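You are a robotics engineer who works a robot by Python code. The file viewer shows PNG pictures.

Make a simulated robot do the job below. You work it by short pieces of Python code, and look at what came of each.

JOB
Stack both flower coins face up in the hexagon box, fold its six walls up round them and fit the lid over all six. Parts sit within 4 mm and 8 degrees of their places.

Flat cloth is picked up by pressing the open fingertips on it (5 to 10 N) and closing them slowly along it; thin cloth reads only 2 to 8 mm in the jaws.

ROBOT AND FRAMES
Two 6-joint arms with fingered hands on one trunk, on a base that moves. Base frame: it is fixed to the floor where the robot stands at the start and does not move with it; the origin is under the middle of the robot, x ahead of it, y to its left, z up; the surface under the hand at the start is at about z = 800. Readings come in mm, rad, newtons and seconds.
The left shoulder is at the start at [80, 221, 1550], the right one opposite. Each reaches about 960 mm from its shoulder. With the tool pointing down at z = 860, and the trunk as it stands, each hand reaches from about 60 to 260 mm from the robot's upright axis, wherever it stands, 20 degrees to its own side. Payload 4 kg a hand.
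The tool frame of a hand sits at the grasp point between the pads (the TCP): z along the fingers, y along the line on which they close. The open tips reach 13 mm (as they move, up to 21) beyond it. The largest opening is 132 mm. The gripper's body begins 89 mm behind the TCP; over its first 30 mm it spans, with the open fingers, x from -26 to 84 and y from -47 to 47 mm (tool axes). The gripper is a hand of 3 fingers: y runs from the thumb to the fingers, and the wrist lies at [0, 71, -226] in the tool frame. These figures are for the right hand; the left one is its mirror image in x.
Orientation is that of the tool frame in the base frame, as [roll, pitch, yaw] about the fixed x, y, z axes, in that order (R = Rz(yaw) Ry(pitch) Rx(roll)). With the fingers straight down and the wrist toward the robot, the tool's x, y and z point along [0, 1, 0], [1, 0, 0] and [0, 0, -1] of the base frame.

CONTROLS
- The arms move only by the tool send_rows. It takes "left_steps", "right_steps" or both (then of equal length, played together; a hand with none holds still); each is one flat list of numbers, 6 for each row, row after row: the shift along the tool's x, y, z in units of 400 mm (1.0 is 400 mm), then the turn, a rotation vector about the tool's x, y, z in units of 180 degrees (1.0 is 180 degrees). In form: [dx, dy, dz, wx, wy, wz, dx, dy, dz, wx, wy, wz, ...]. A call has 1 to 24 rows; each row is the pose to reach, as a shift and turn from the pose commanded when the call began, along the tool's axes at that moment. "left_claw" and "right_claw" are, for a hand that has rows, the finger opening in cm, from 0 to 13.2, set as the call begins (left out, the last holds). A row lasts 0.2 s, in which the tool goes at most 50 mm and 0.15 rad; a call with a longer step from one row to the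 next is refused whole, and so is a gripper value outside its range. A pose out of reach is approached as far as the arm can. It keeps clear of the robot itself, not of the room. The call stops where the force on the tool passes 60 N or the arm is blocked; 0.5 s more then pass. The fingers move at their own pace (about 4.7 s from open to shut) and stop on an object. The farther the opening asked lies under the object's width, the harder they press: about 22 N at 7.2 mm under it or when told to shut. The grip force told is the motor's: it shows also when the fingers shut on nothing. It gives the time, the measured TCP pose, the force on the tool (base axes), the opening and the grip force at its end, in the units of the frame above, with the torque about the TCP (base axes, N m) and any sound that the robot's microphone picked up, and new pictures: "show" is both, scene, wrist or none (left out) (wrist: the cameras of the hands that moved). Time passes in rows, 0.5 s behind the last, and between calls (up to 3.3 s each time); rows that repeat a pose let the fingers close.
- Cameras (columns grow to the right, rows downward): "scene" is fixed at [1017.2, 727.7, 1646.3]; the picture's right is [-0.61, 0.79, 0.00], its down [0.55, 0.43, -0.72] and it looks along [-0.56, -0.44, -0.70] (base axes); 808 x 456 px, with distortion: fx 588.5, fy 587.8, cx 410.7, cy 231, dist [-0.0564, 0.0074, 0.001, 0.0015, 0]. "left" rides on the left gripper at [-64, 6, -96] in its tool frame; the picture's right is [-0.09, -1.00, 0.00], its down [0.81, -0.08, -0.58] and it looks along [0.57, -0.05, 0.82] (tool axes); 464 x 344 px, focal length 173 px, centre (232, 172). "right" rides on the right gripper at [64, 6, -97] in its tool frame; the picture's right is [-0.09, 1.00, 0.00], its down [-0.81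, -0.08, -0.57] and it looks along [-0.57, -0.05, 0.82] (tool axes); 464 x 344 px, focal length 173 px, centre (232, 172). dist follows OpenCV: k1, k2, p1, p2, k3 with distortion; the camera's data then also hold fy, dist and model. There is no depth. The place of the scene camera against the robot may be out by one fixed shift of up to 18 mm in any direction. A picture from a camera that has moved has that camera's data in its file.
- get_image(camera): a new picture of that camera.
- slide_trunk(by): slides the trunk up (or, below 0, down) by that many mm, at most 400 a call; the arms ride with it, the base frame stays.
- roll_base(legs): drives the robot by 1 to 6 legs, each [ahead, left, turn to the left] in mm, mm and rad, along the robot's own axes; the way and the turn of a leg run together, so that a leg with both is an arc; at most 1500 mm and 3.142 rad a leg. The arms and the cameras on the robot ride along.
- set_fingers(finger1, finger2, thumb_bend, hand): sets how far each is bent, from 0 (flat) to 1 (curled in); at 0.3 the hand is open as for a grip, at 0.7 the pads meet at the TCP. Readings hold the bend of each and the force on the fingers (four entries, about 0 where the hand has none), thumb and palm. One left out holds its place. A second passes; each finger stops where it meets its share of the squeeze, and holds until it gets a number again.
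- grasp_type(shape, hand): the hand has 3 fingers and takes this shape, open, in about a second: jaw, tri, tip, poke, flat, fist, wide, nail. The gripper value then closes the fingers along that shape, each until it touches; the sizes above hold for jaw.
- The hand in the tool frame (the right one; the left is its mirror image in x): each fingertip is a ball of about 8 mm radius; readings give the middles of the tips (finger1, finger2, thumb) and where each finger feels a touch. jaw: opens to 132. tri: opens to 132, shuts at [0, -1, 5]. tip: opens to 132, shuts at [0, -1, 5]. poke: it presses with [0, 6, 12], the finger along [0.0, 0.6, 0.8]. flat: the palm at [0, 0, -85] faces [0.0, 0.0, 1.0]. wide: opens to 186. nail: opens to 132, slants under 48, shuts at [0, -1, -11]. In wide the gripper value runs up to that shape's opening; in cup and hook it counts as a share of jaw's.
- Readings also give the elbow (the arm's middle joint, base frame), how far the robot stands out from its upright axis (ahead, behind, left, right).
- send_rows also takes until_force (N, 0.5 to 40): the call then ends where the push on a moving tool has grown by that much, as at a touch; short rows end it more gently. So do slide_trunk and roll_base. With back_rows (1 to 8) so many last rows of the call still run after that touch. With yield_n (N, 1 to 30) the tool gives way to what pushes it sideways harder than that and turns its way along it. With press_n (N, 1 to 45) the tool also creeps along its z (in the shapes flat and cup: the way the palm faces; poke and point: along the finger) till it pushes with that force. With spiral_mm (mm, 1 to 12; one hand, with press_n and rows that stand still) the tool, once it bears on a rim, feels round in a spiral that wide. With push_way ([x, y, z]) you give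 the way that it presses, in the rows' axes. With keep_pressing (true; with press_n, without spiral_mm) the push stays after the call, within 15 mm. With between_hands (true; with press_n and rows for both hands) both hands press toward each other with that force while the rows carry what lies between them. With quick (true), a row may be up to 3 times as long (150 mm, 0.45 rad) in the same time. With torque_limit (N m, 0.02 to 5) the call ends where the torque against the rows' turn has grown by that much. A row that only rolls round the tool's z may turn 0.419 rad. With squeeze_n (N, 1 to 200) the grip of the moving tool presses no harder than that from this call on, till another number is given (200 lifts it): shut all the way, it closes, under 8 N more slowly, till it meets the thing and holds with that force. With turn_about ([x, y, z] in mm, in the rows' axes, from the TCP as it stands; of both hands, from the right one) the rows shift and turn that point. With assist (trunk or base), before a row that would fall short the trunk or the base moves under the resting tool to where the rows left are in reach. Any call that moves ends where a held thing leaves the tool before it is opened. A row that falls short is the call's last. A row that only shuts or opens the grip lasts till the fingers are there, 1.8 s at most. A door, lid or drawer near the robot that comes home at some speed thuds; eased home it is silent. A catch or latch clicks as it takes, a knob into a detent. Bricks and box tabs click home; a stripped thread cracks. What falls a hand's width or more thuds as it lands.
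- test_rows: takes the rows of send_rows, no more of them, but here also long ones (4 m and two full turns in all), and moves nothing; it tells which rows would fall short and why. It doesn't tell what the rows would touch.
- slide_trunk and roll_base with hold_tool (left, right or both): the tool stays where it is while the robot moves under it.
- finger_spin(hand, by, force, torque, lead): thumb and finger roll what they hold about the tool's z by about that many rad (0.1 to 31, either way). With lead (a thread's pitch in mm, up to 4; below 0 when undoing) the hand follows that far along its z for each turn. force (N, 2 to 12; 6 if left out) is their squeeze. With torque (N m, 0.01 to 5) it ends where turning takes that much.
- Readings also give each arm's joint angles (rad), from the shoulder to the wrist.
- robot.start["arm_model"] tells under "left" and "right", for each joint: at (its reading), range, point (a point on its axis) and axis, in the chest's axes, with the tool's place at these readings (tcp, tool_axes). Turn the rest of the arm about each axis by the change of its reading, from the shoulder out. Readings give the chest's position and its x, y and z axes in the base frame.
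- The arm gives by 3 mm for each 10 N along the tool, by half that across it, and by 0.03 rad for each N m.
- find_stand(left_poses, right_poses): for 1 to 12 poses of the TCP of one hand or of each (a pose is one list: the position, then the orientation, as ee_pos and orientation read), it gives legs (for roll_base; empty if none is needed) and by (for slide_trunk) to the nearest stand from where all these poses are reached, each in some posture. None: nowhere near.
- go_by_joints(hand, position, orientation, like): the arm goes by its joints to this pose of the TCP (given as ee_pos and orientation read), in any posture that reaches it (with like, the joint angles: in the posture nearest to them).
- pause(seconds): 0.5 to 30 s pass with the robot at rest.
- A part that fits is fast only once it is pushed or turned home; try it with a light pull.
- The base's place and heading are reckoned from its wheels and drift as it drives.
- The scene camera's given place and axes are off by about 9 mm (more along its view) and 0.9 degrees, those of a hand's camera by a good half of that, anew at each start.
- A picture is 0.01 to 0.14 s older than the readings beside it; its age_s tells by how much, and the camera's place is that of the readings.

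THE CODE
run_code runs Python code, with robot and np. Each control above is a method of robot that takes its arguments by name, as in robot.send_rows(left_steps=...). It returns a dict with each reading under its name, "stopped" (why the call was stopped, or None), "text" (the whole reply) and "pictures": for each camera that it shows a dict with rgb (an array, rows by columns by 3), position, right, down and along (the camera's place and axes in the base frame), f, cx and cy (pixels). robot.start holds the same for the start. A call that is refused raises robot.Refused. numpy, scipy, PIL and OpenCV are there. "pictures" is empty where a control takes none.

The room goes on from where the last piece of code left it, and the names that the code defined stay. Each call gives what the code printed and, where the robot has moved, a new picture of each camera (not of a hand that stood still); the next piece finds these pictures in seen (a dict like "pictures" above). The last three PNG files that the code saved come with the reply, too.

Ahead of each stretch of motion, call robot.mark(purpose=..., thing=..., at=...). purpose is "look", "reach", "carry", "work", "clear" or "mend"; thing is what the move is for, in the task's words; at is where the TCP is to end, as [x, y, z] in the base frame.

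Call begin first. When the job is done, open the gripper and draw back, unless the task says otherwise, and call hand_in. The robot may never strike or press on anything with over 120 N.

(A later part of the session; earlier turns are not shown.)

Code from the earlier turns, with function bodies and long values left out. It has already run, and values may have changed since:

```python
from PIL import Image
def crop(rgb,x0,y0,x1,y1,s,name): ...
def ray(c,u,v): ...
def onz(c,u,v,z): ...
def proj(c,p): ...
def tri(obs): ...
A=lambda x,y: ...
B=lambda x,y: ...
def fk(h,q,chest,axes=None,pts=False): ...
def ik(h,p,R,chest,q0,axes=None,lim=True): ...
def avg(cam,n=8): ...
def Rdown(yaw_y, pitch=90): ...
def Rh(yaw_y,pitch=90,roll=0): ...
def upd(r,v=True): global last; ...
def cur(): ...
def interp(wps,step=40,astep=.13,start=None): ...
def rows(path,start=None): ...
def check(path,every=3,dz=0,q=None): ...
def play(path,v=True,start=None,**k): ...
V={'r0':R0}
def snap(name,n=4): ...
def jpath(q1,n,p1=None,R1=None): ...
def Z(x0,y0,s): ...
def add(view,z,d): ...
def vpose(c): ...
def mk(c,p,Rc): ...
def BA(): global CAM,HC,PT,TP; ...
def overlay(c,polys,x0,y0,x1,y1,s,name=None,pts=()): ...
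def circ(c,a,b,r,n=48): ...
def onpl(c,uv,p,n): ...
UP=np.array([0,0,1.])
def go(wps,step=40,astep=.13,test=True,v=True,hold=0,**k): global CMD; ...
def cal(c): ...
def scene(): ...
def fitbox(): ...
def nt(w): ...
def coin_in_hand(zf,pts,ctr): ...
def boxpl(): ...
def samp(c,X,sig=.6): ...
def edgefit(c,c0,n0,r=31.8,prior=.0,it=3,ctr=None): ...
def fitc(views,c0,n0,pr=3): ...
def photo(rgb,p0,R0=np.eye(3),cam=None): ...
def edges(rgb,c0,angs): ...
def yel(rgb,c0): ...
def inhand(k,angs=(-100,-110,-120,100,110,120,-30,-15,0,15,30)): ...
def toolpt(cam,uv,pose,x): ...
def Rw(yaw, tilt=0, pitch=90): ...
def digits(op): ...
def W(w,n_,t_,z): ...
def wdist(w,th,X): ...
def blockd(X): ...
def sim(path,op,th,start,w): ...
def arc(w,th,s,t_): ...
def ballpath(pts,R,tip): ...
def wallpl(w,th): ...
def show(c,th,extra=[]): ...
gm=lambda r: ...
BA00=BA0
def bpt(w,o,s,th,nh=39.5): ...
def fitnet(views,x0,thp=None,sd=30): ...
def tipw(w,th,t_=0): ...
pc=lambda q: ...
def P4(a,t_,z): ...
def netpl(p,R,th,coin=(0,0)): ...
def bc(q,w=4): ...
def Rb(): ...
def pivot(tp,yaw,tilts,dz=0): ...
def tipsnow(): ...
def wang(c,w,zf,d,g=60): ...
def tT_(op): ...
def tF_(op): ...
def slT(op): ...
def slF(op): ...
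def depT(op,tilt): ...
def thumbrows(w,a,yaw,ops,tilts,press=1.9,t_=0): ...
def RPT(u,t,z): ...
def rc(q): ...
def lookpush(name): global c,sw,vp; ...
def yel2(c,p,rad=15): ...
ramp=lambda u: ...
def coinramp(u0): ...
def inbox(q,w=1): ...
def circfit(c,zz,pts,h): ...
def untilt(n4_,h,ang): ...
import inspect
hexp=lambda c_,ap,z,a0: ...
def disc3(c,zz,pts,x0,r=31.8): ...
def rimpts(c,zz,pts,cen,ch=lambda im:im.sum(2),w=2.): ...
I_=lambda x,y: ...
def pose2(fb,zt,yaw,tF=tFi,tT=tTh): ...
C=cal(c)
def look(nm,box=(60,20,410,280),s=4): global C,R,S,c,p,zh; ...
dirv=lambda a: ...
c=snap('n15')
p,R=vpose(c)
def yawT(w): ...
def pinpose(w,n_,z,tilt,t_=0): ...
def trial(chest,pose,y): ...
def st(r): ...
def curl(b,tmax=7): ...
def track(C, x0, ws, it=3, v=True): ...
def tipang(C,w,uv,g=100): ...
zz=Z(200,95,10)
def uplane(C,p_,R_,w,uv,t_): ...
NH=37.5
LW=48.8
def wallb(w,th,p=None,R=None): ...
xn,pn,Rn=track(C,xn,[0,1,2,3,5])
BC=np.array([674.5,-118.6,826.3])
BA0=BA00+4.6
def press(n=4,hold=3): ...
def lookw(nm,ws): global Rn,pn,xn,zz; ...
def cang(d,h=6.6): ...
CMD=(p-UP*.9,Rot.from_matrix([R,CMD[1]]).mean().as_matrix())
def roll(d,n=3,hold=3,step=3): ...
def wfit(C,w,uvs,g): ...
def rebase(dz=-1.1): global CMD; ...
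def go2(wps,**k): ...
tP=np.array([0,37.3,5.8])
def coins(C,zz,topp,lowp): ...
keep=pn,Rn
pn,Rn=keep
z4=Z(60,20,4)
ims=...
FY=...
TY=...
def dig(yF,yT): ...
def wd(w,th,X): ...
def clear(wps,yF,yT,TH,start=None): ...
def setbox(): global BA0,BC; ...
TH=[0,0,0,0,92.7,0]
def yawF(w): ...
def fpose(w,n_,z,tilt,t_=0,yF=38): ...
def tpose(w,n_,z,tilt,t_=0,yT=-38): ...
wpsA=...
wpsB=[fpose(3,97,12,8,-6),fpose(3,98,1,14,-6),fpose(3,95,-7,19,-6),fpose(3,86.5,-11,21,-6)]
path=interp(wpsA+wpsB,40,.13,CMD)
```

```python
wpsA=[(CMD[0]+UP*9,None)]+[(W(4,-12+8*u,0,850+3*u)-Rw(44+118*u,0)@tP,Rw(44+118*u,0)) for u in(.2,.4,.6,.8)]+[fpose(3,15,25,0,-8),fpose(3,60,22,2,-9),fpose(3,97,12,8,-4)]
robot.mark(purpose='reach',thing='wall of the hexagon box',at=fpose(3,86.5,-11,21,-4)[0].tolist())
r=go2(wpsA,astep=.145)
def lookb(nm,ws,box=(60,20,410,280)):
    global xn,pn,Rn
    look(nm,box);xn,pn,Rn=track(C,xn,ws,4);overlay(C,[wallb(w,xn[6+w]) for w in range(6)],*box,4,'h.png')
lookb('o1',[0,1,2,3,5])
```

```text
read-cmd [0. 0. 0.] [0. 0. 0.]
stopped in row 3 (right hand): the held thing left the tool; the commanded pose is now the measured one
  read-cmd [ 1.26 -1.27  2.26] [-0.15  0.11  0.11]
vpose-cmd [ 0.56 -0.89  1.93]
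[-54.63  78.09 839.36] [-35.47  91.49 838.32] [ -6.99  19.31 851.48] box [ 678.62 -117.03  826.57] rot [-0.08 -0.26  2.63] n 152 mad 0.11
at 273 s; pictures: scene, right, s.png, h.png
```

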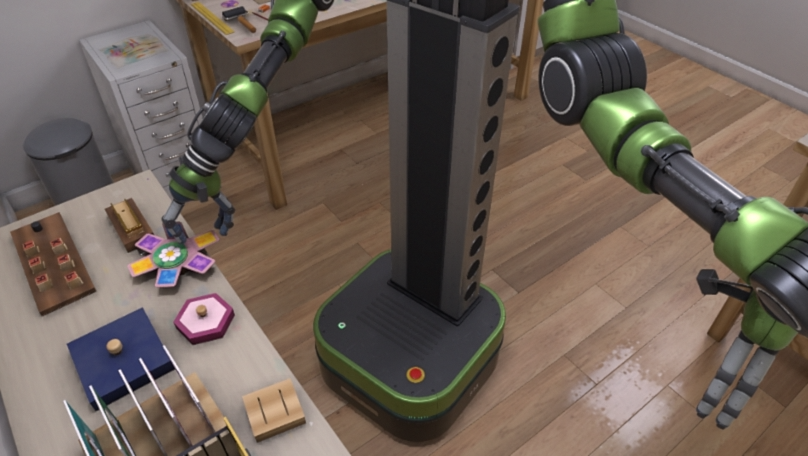

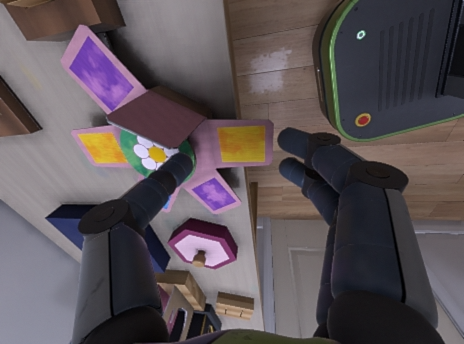

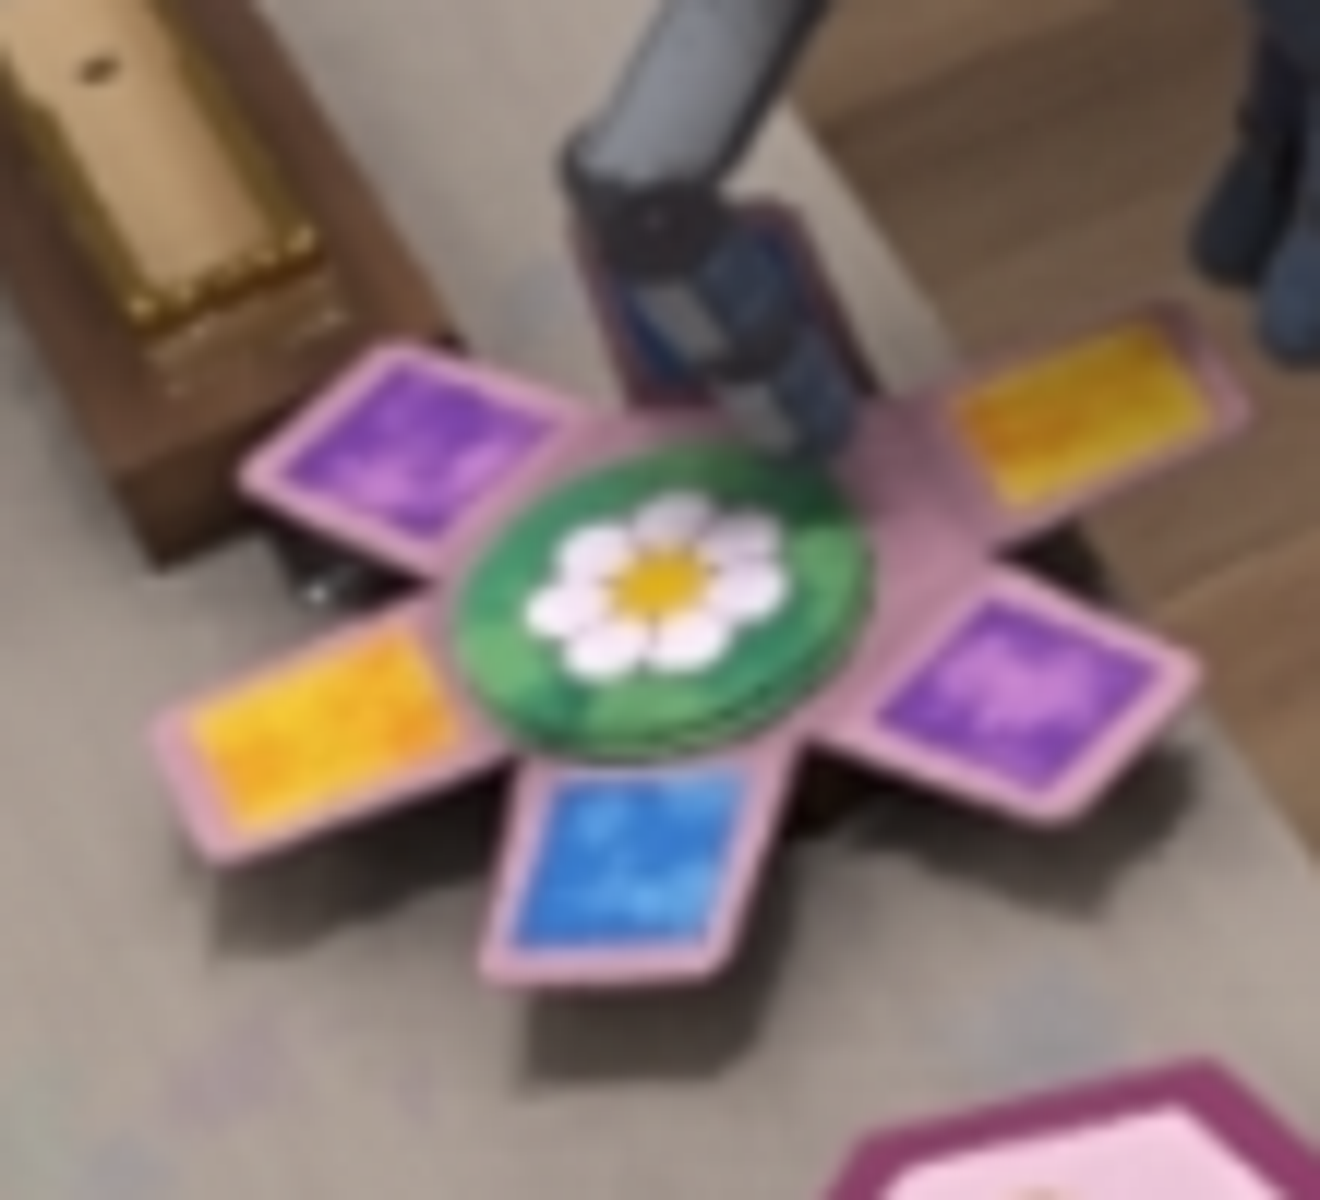

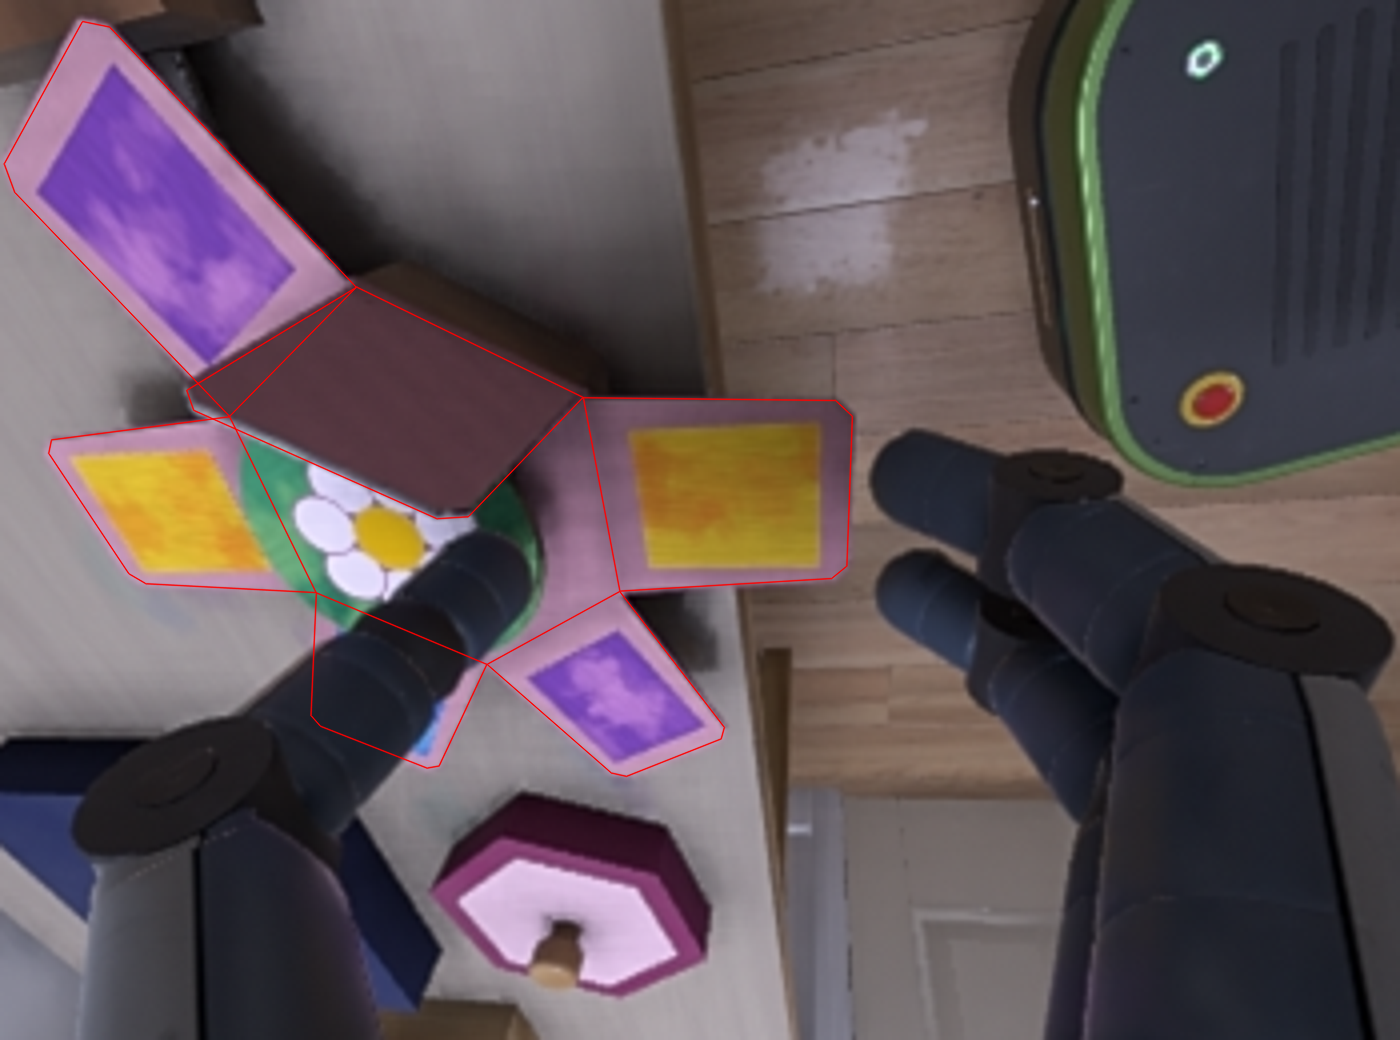

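```python
setbox();BC[2]=pn[2];rebase(0)
wpsB=[fpose(3,98,1,14,-3,37.7),fpose(3,95.5,-6.5,18.5,-3,37.7),fpose(3,88,-10.5,20,-3,37.7)+(4,)]
r=go2(wpsB,astep=.06);r=press(4);lookb('o2',[0,1,2,3,5])
for tp in c['tips']: print(inbox(p+R@tp,3))
```

```text
read-cmd [-1.82  0.35 -0.26] [0.1  0.3  0.01]
  read-cmd [-1.52  0.95 -4.76] [-0.08 -0.07 -0.11]
275.8 F [0.0, 0.0, 0.1, 0.0, 3.7, 0.0] mean [-0.23, -0.37, 2.02] bend [0.53, 0.51, 0.51] thumb [0.4, -38.7, 3.2] f1 [11.5, 36.9, 6.1] z [626.3, -96.7, 828.9] 4 None
vpose-cmd [-1.81  0.95 -5.06]
[-51.52  72.87 810.23] [-32.21  86.02 808.81] [ -6.85  17.81 838.86] box [ 677.31 -117.27  825.87] rot [-0.14 -0.27  2.52] n 140 mad 0.09
[ 87.76   7.72 -15.18]
[ 89.55 -15.57 -16.57]
[17.62 -3.55 13.09]
at 276 s; pictures: scene, right, s.png, h.png
```

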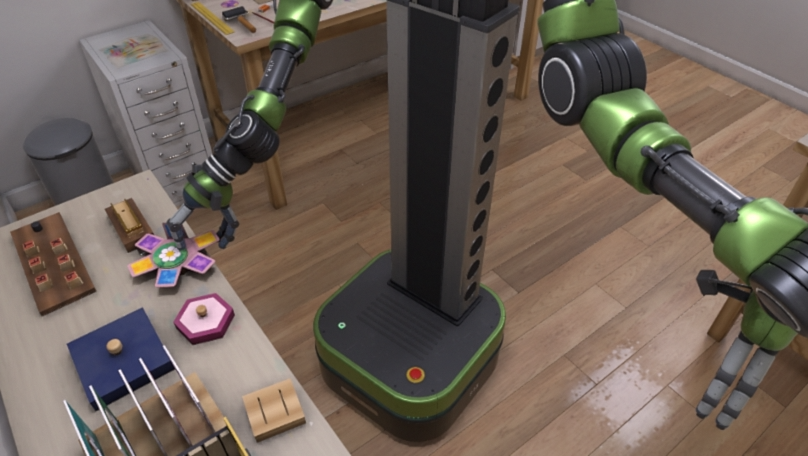

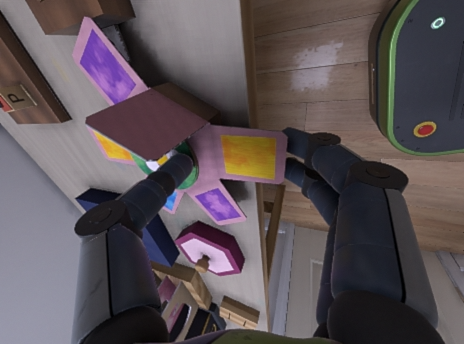

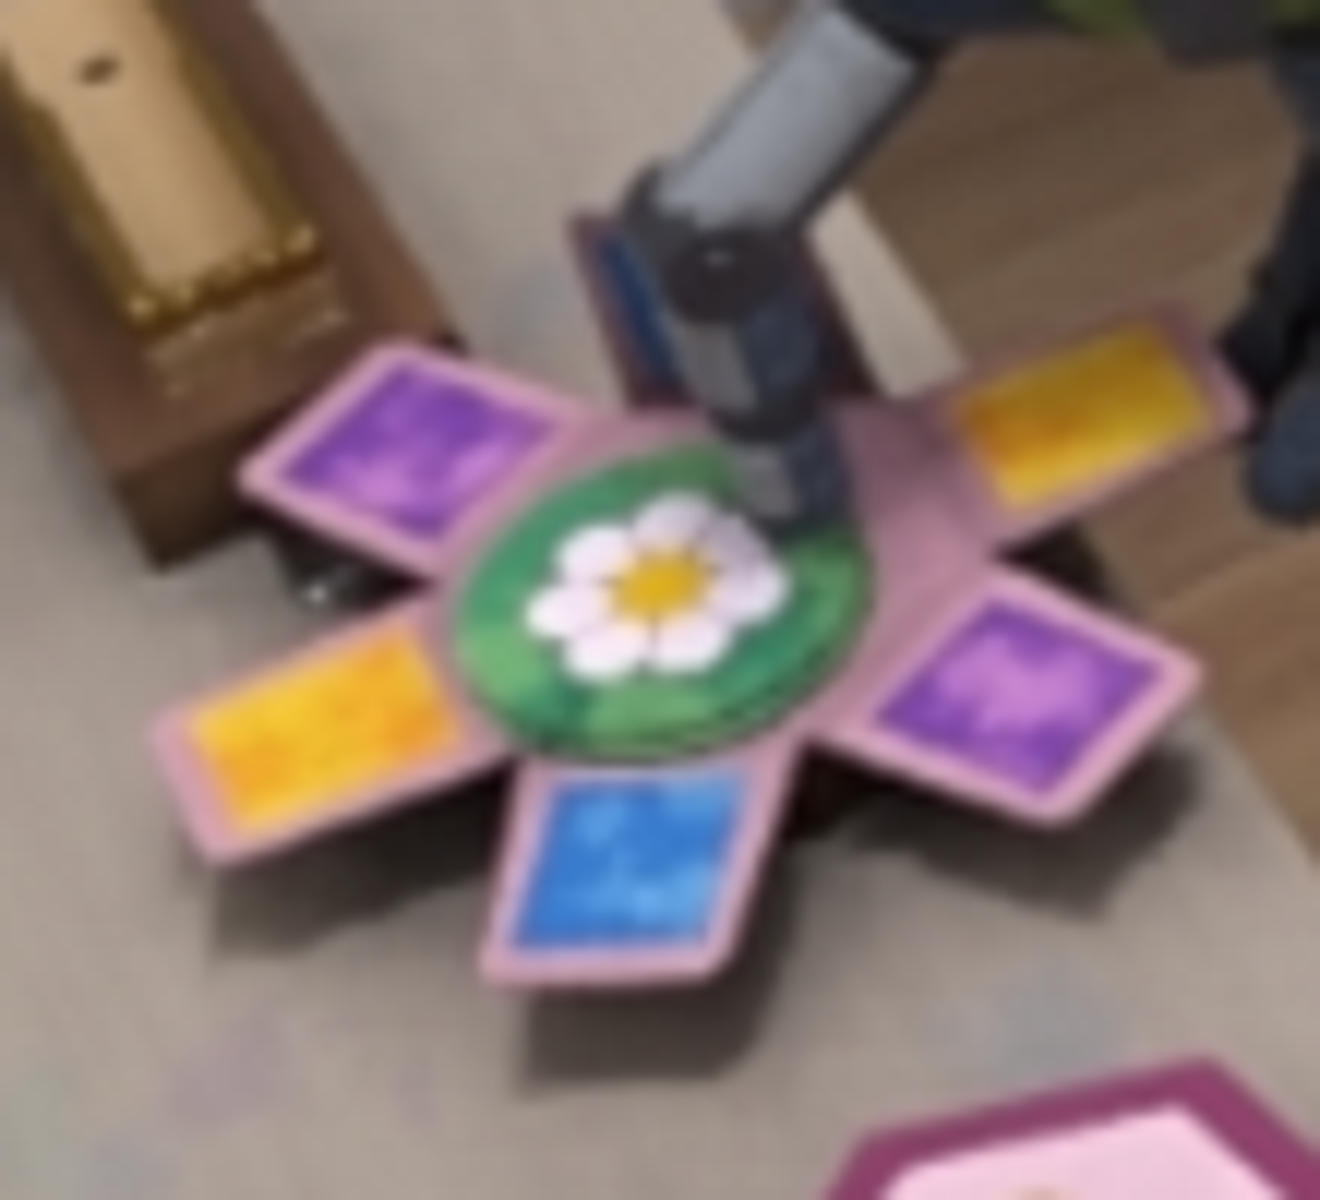

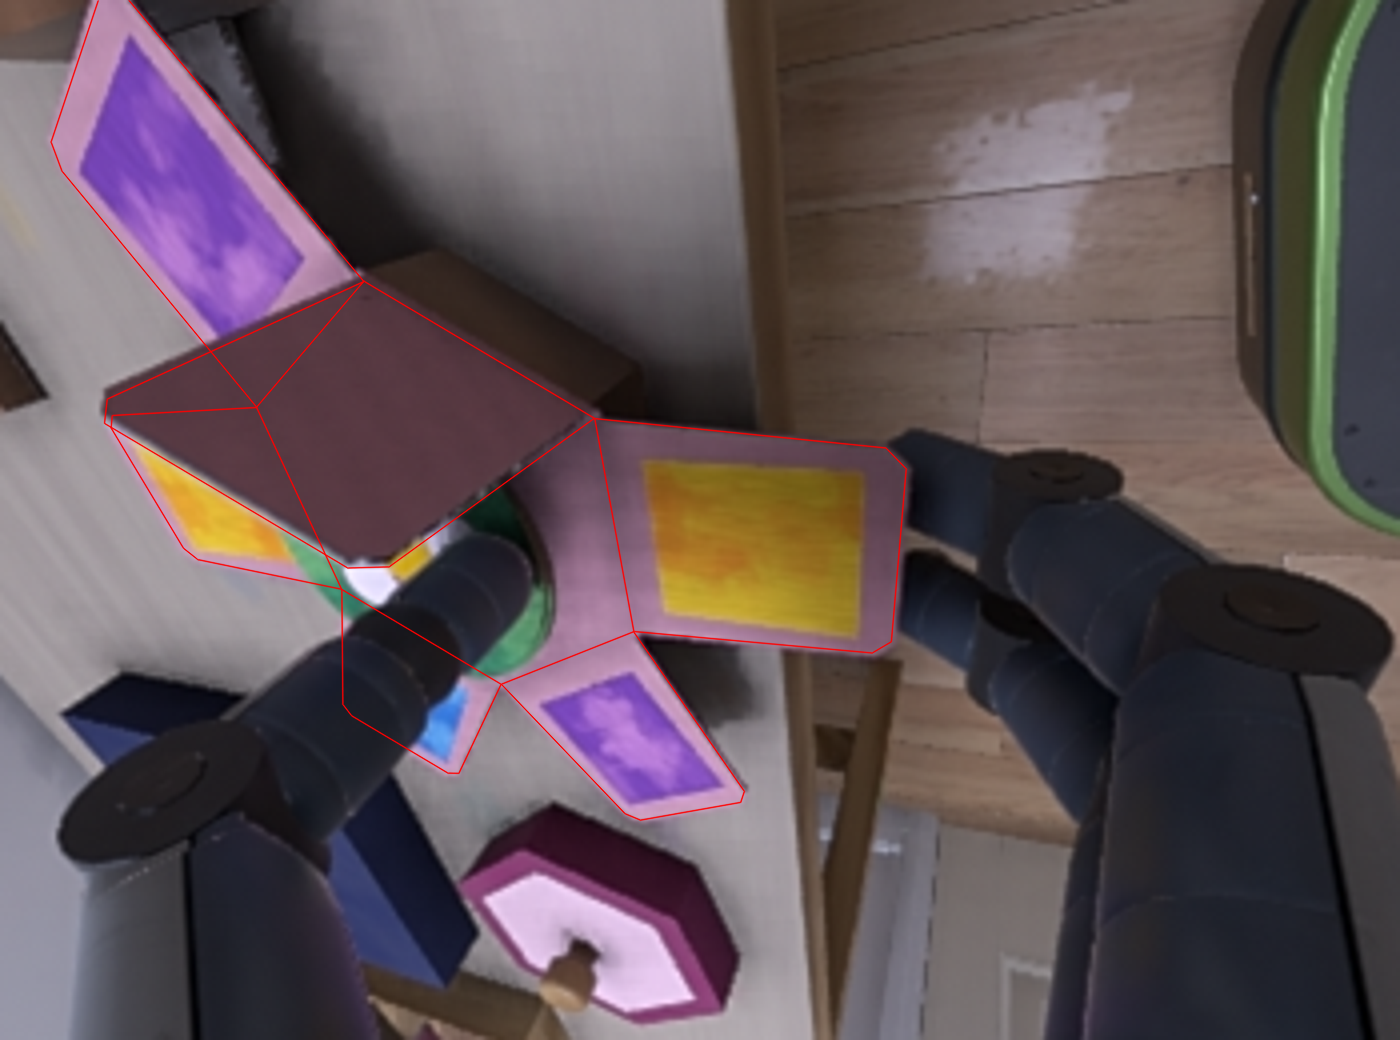

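```python
def curlF(b,tmax=3,which=('finger1','finger2')):
    r=st(upd(robot.set_fingers(hand='right',**{k:b for k in which}),False));t0=r['time'];ix=[int(k[-1])-1 for k in which];prev=None
    while max(abs(r['right_bend'][i]-b) for i in ix)>.021 and r['time']-t0<tmax:
        if r['right_finger forces'][4]<1 and b>r['right_bend'][ix[0]]:
            print('hold lost');r=st(upd(robot.set_fingers(hand='right',**{k:r['right_bend'][i] for k,i in zip(which,ix)}),False));break
        r=st(upd(robot.pause(seconds=.5),False))
    return r
robot.mark(purpose='work',thing='wall of the hexagon box',at=tpose(3,15,15,-4,-3)[0].tolist())
r=curlF(.80);lookb('o3',[0,1,2,5])
for tp in c['tips']: print(inbox(p+R@tp,3))
```

```text
277.2 F [0.5, 0.5, 0.0, 0.0, 4.7, 0.1] mean [-0.45, -0.09, 4.05] bend [0.82, 0.82, 0.53] thumb [0.5, -38.3, 4.9] f1 [12.0, -10.9, -12.0] z [626.9, -96.6, 831.0] None None
vpose-cmd [-1.31  0.67 -4.1 ]
[-32.38  38.59 844.58] [-11.77  50.69 844.17] [ -6.66  17.03 838.09] box [ 678.57 -117.86  827.06] rot [ 0.14 -0.39  2.82] n 78 mad 0.09
[49.74  7.7  17.84]
[ 49.85 -16.2   17.32]
[18.21 -3.66 11.11]
at 278 s; pictures: scene, right, s.png, h.png
```

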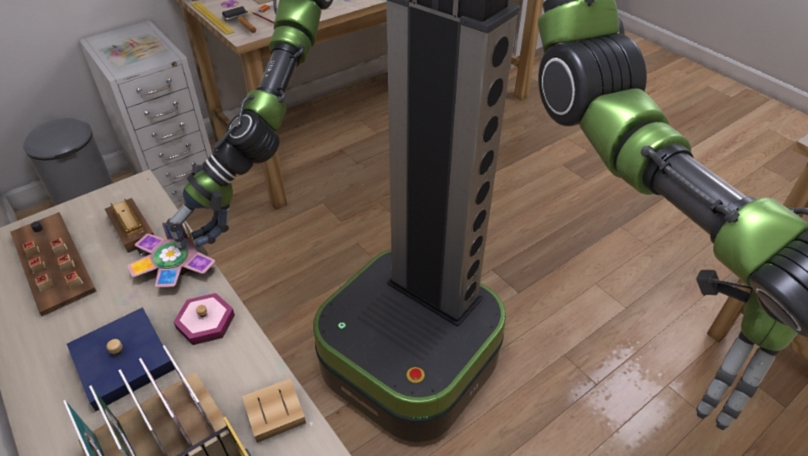

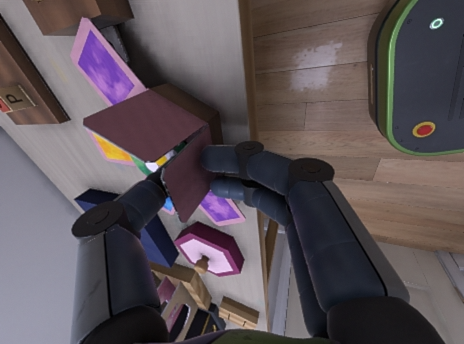

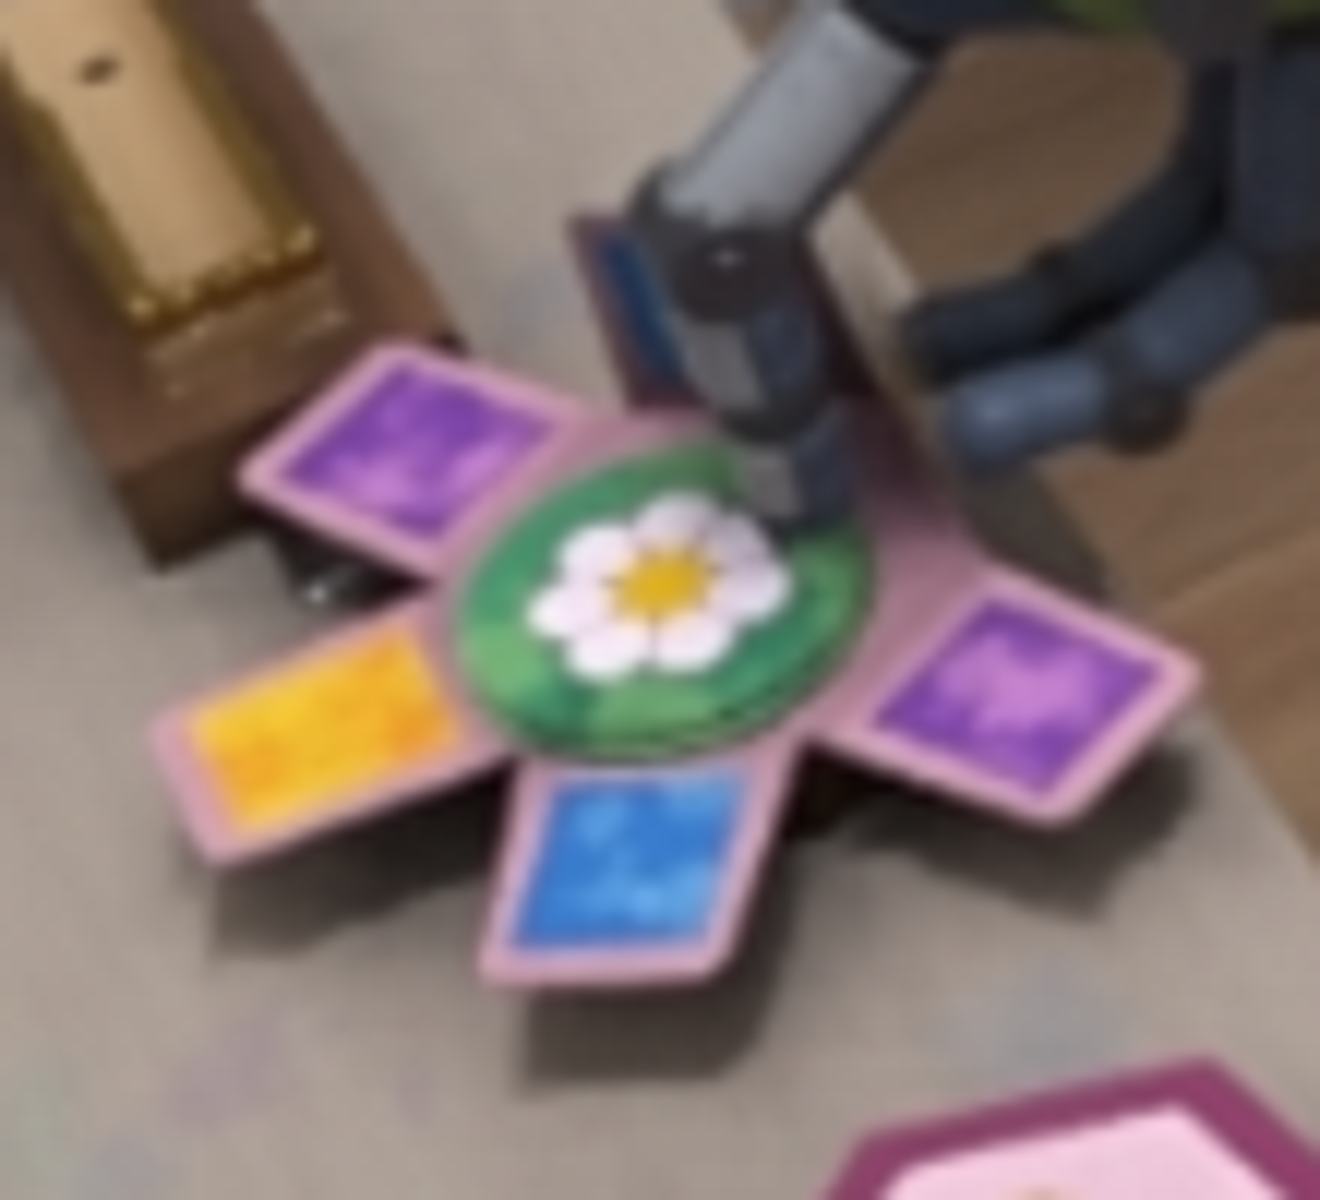

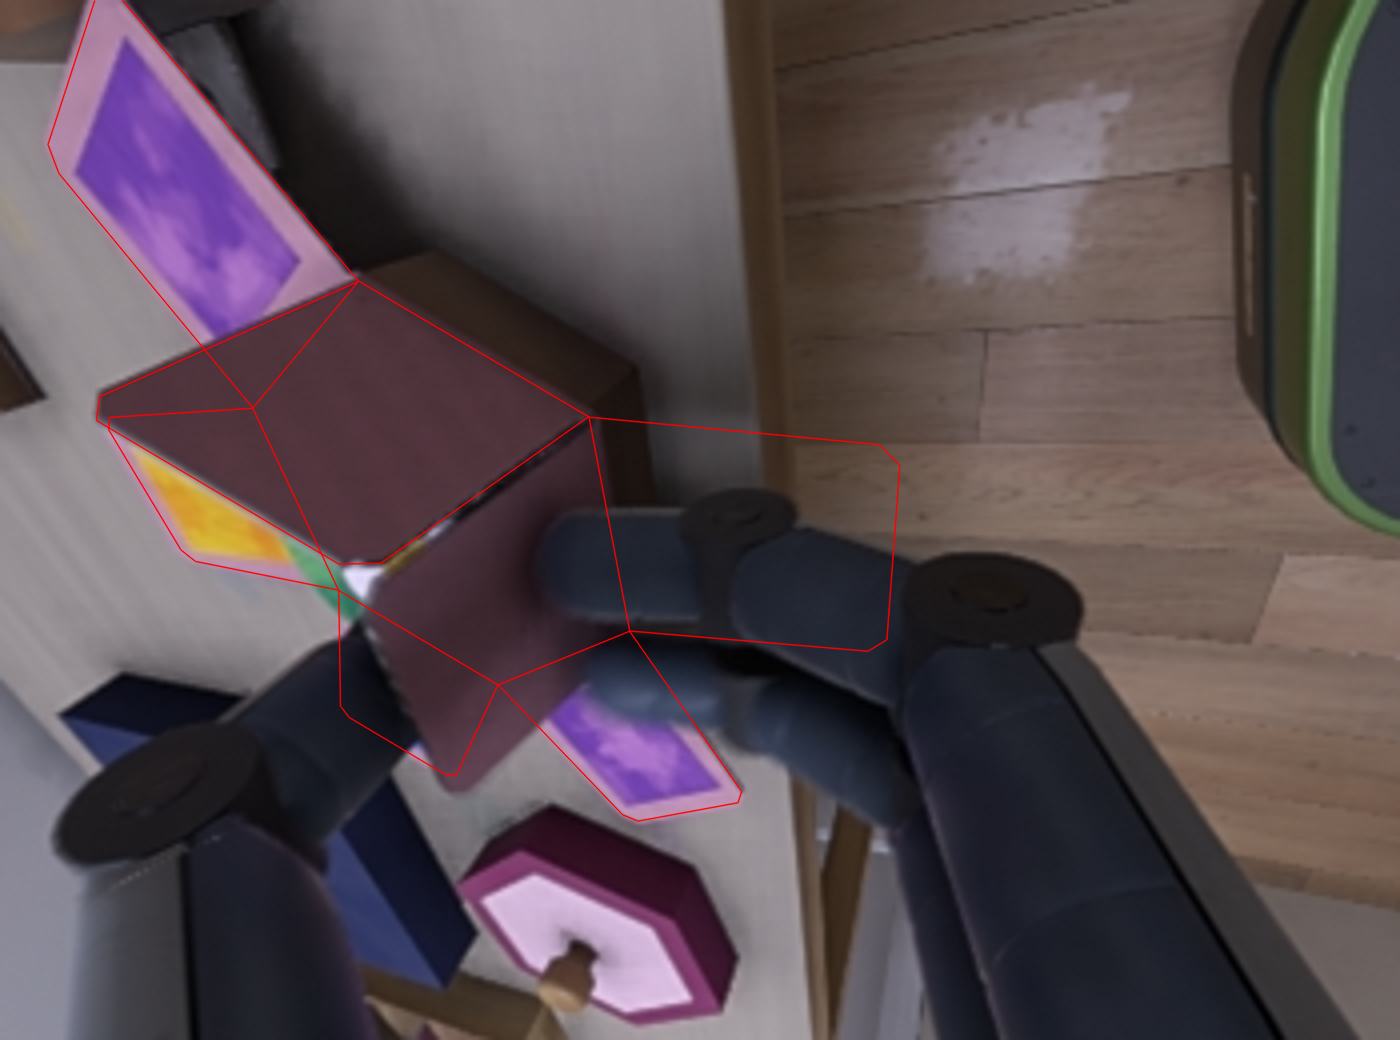

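```python
rebase();tC=np.array([0,-38.5,4.1])+CMD[1].T@(-UP*8)
r=roll(-18,4,3,4.5);r=st(upd(robot.pause(seconds=2),False));c=snap('o4');im25=Image.fromarray(c['rgb'][20:280,60:410]).resize((1050,780),Image.BICUBIC)
r=curlF(.32);lookb('o5',[0,1,2,5]);im25.save('s.png')
```

```text
read-cmd [0.12 0.31 0.86] [ 0.1   0.01 -0.33]
280.5 F [0.1, 0.1, 0.0, 0.0, 0.0, 0.0] mean [-0.25, -0.09, 6.43] bend [0.8, 0.8, 0.51] thumb [0.0, -41.0, 4.1] f1 [12.0, -8.2, -8.2] z [628.0, -97.1, 841.0] 4 None
282.6 F [0.2, 0.0, 0.1, 0.0, 3.9, 0.1] mean [0.02, -0.06, 1.82] bend [0.8, 0.8, 0.53] thumb [0.3, -38.5, 5.1] f1 [12.0, -8.2, -8.2] z [628.3, -97.6, 838.9] 4 None
284.2 F [0.0, 0.1, 0.0, 0.0, 0.2, 0.0] mean [0.03, -0.02, 3.24] bend [0.4, 0.4, 0.48] thumb [-0.1, -39.2, 2.6] f1 [12.2, 56.6, 7.7] z [627.5, -96.6, 837.8] None None
284.7 F [0.1, 0.0, 0.1, 0.0, 7.4, 0.1] mean [-0.4, -0.24, 3.84] bend [0.32, 0.32, 0.55] thumb [-0.1, -37.4, 6.2] f1 [13.0, 69.7, 6.0] z [628.7, -97.9, 841.4] None None
vpose-cmd [0.24 0.02 0.53]
[-69.85 102.28 831.53] [-48.06 115.13 832.45] [ -5.38  15.89 836.15] box [ 680.4  -119.07  826.25] rot [ 0.13 -0.18  3.52] n 13 mad 0.17
at 285 s; pictures: scene, right, h.png, s.png
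```

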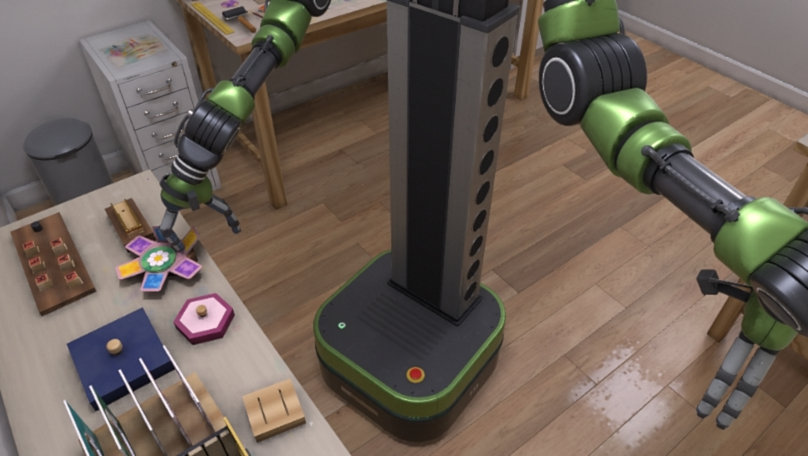

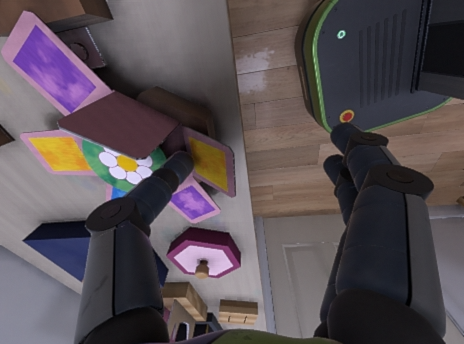

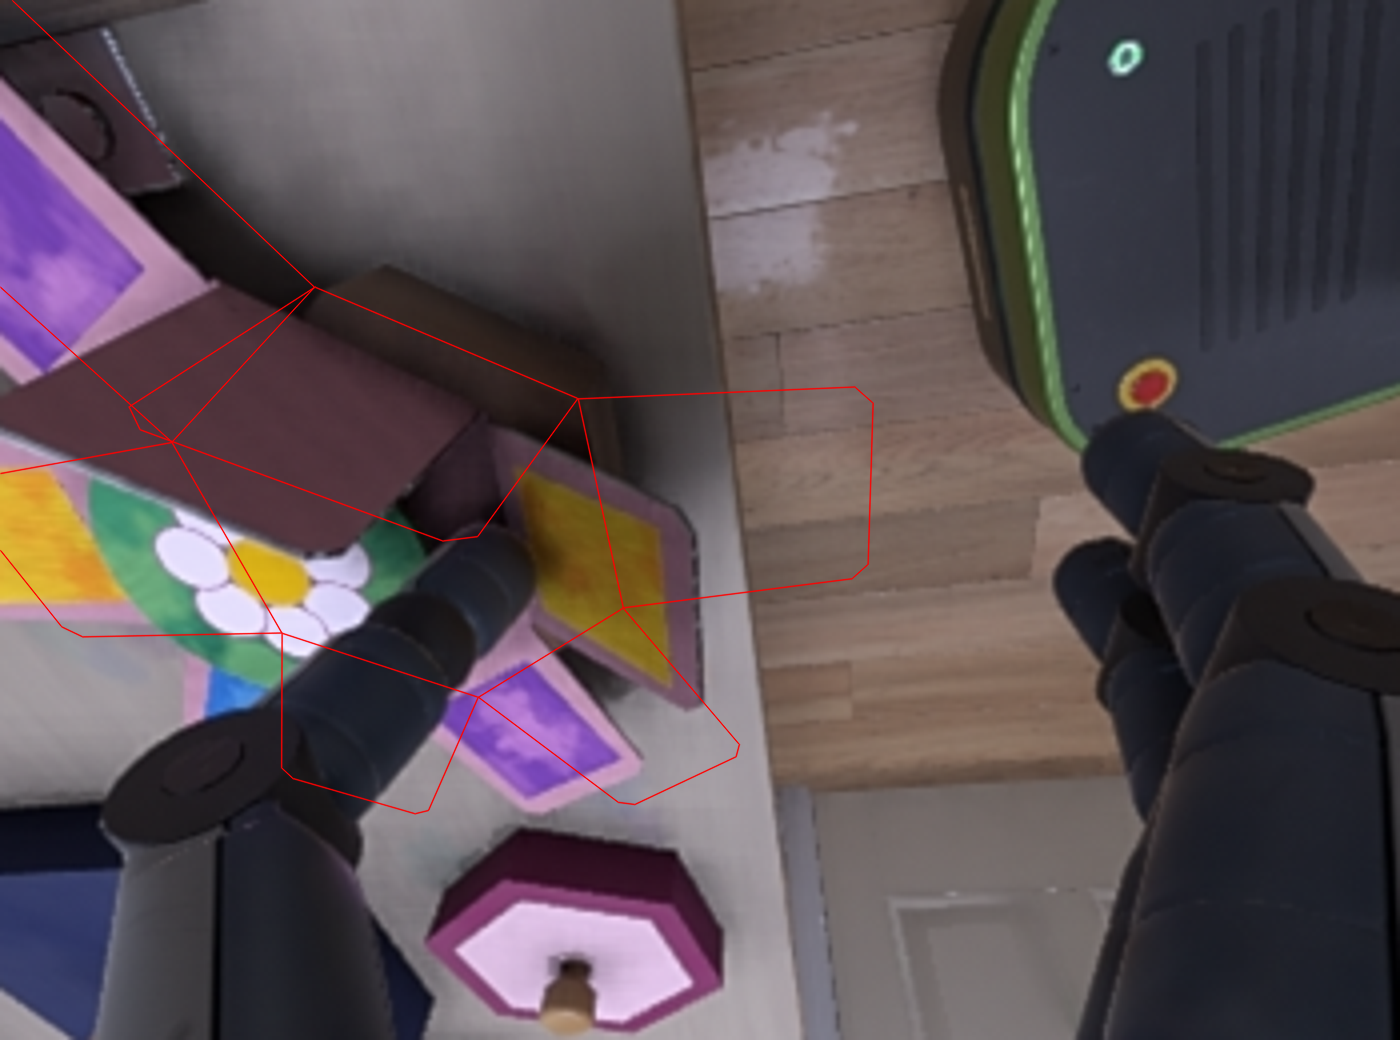

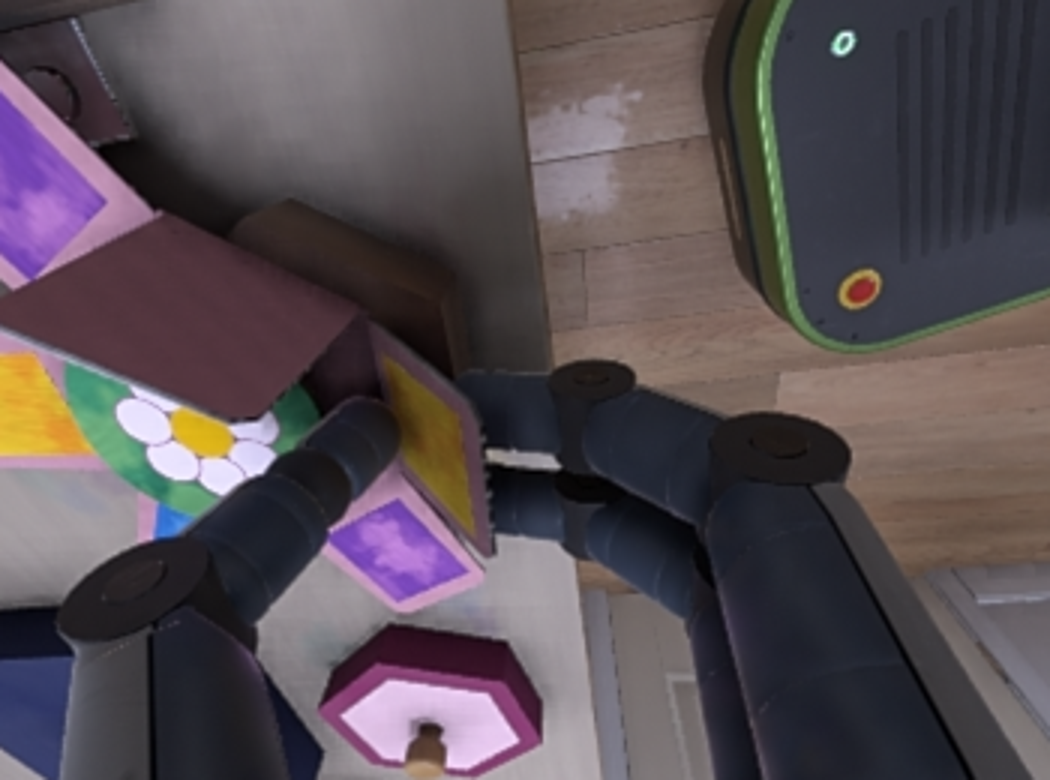

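```python
robot.mark(purpose='mend',thing='hexagon box',at=(CMD[0]+nt(3)[0]*20+UP*4).tolist())
CMD=(np.array([628.2,-97.3,838.5]),CMD[1])
r=st(go2([(CMD[0]+UP*5,None)]));look('o6',(0,0,350,290))
```

```text
read-cmd [-0.9  0.1 -0.9] [ 0.08 -0.04 -0.22]
285.6 F [0.0, 0.0, 0.1, 0.1, 0.1, 0.1] mean None bend [0.32, 0.32, 0.49] thumb [0.4, -39.3, 2.6] f1 [11.9, 71.0, 5.5] z [627.3, -97.2, 842.6] None None
vpose-cmd [-1.15  0.25 -1.72]
[-70.18 104.98 833.77] [-49.72 117.15 833.85] [ -5.51  15.11 840.57]
at 286 s; pictures: scene, s.png, h.png
```

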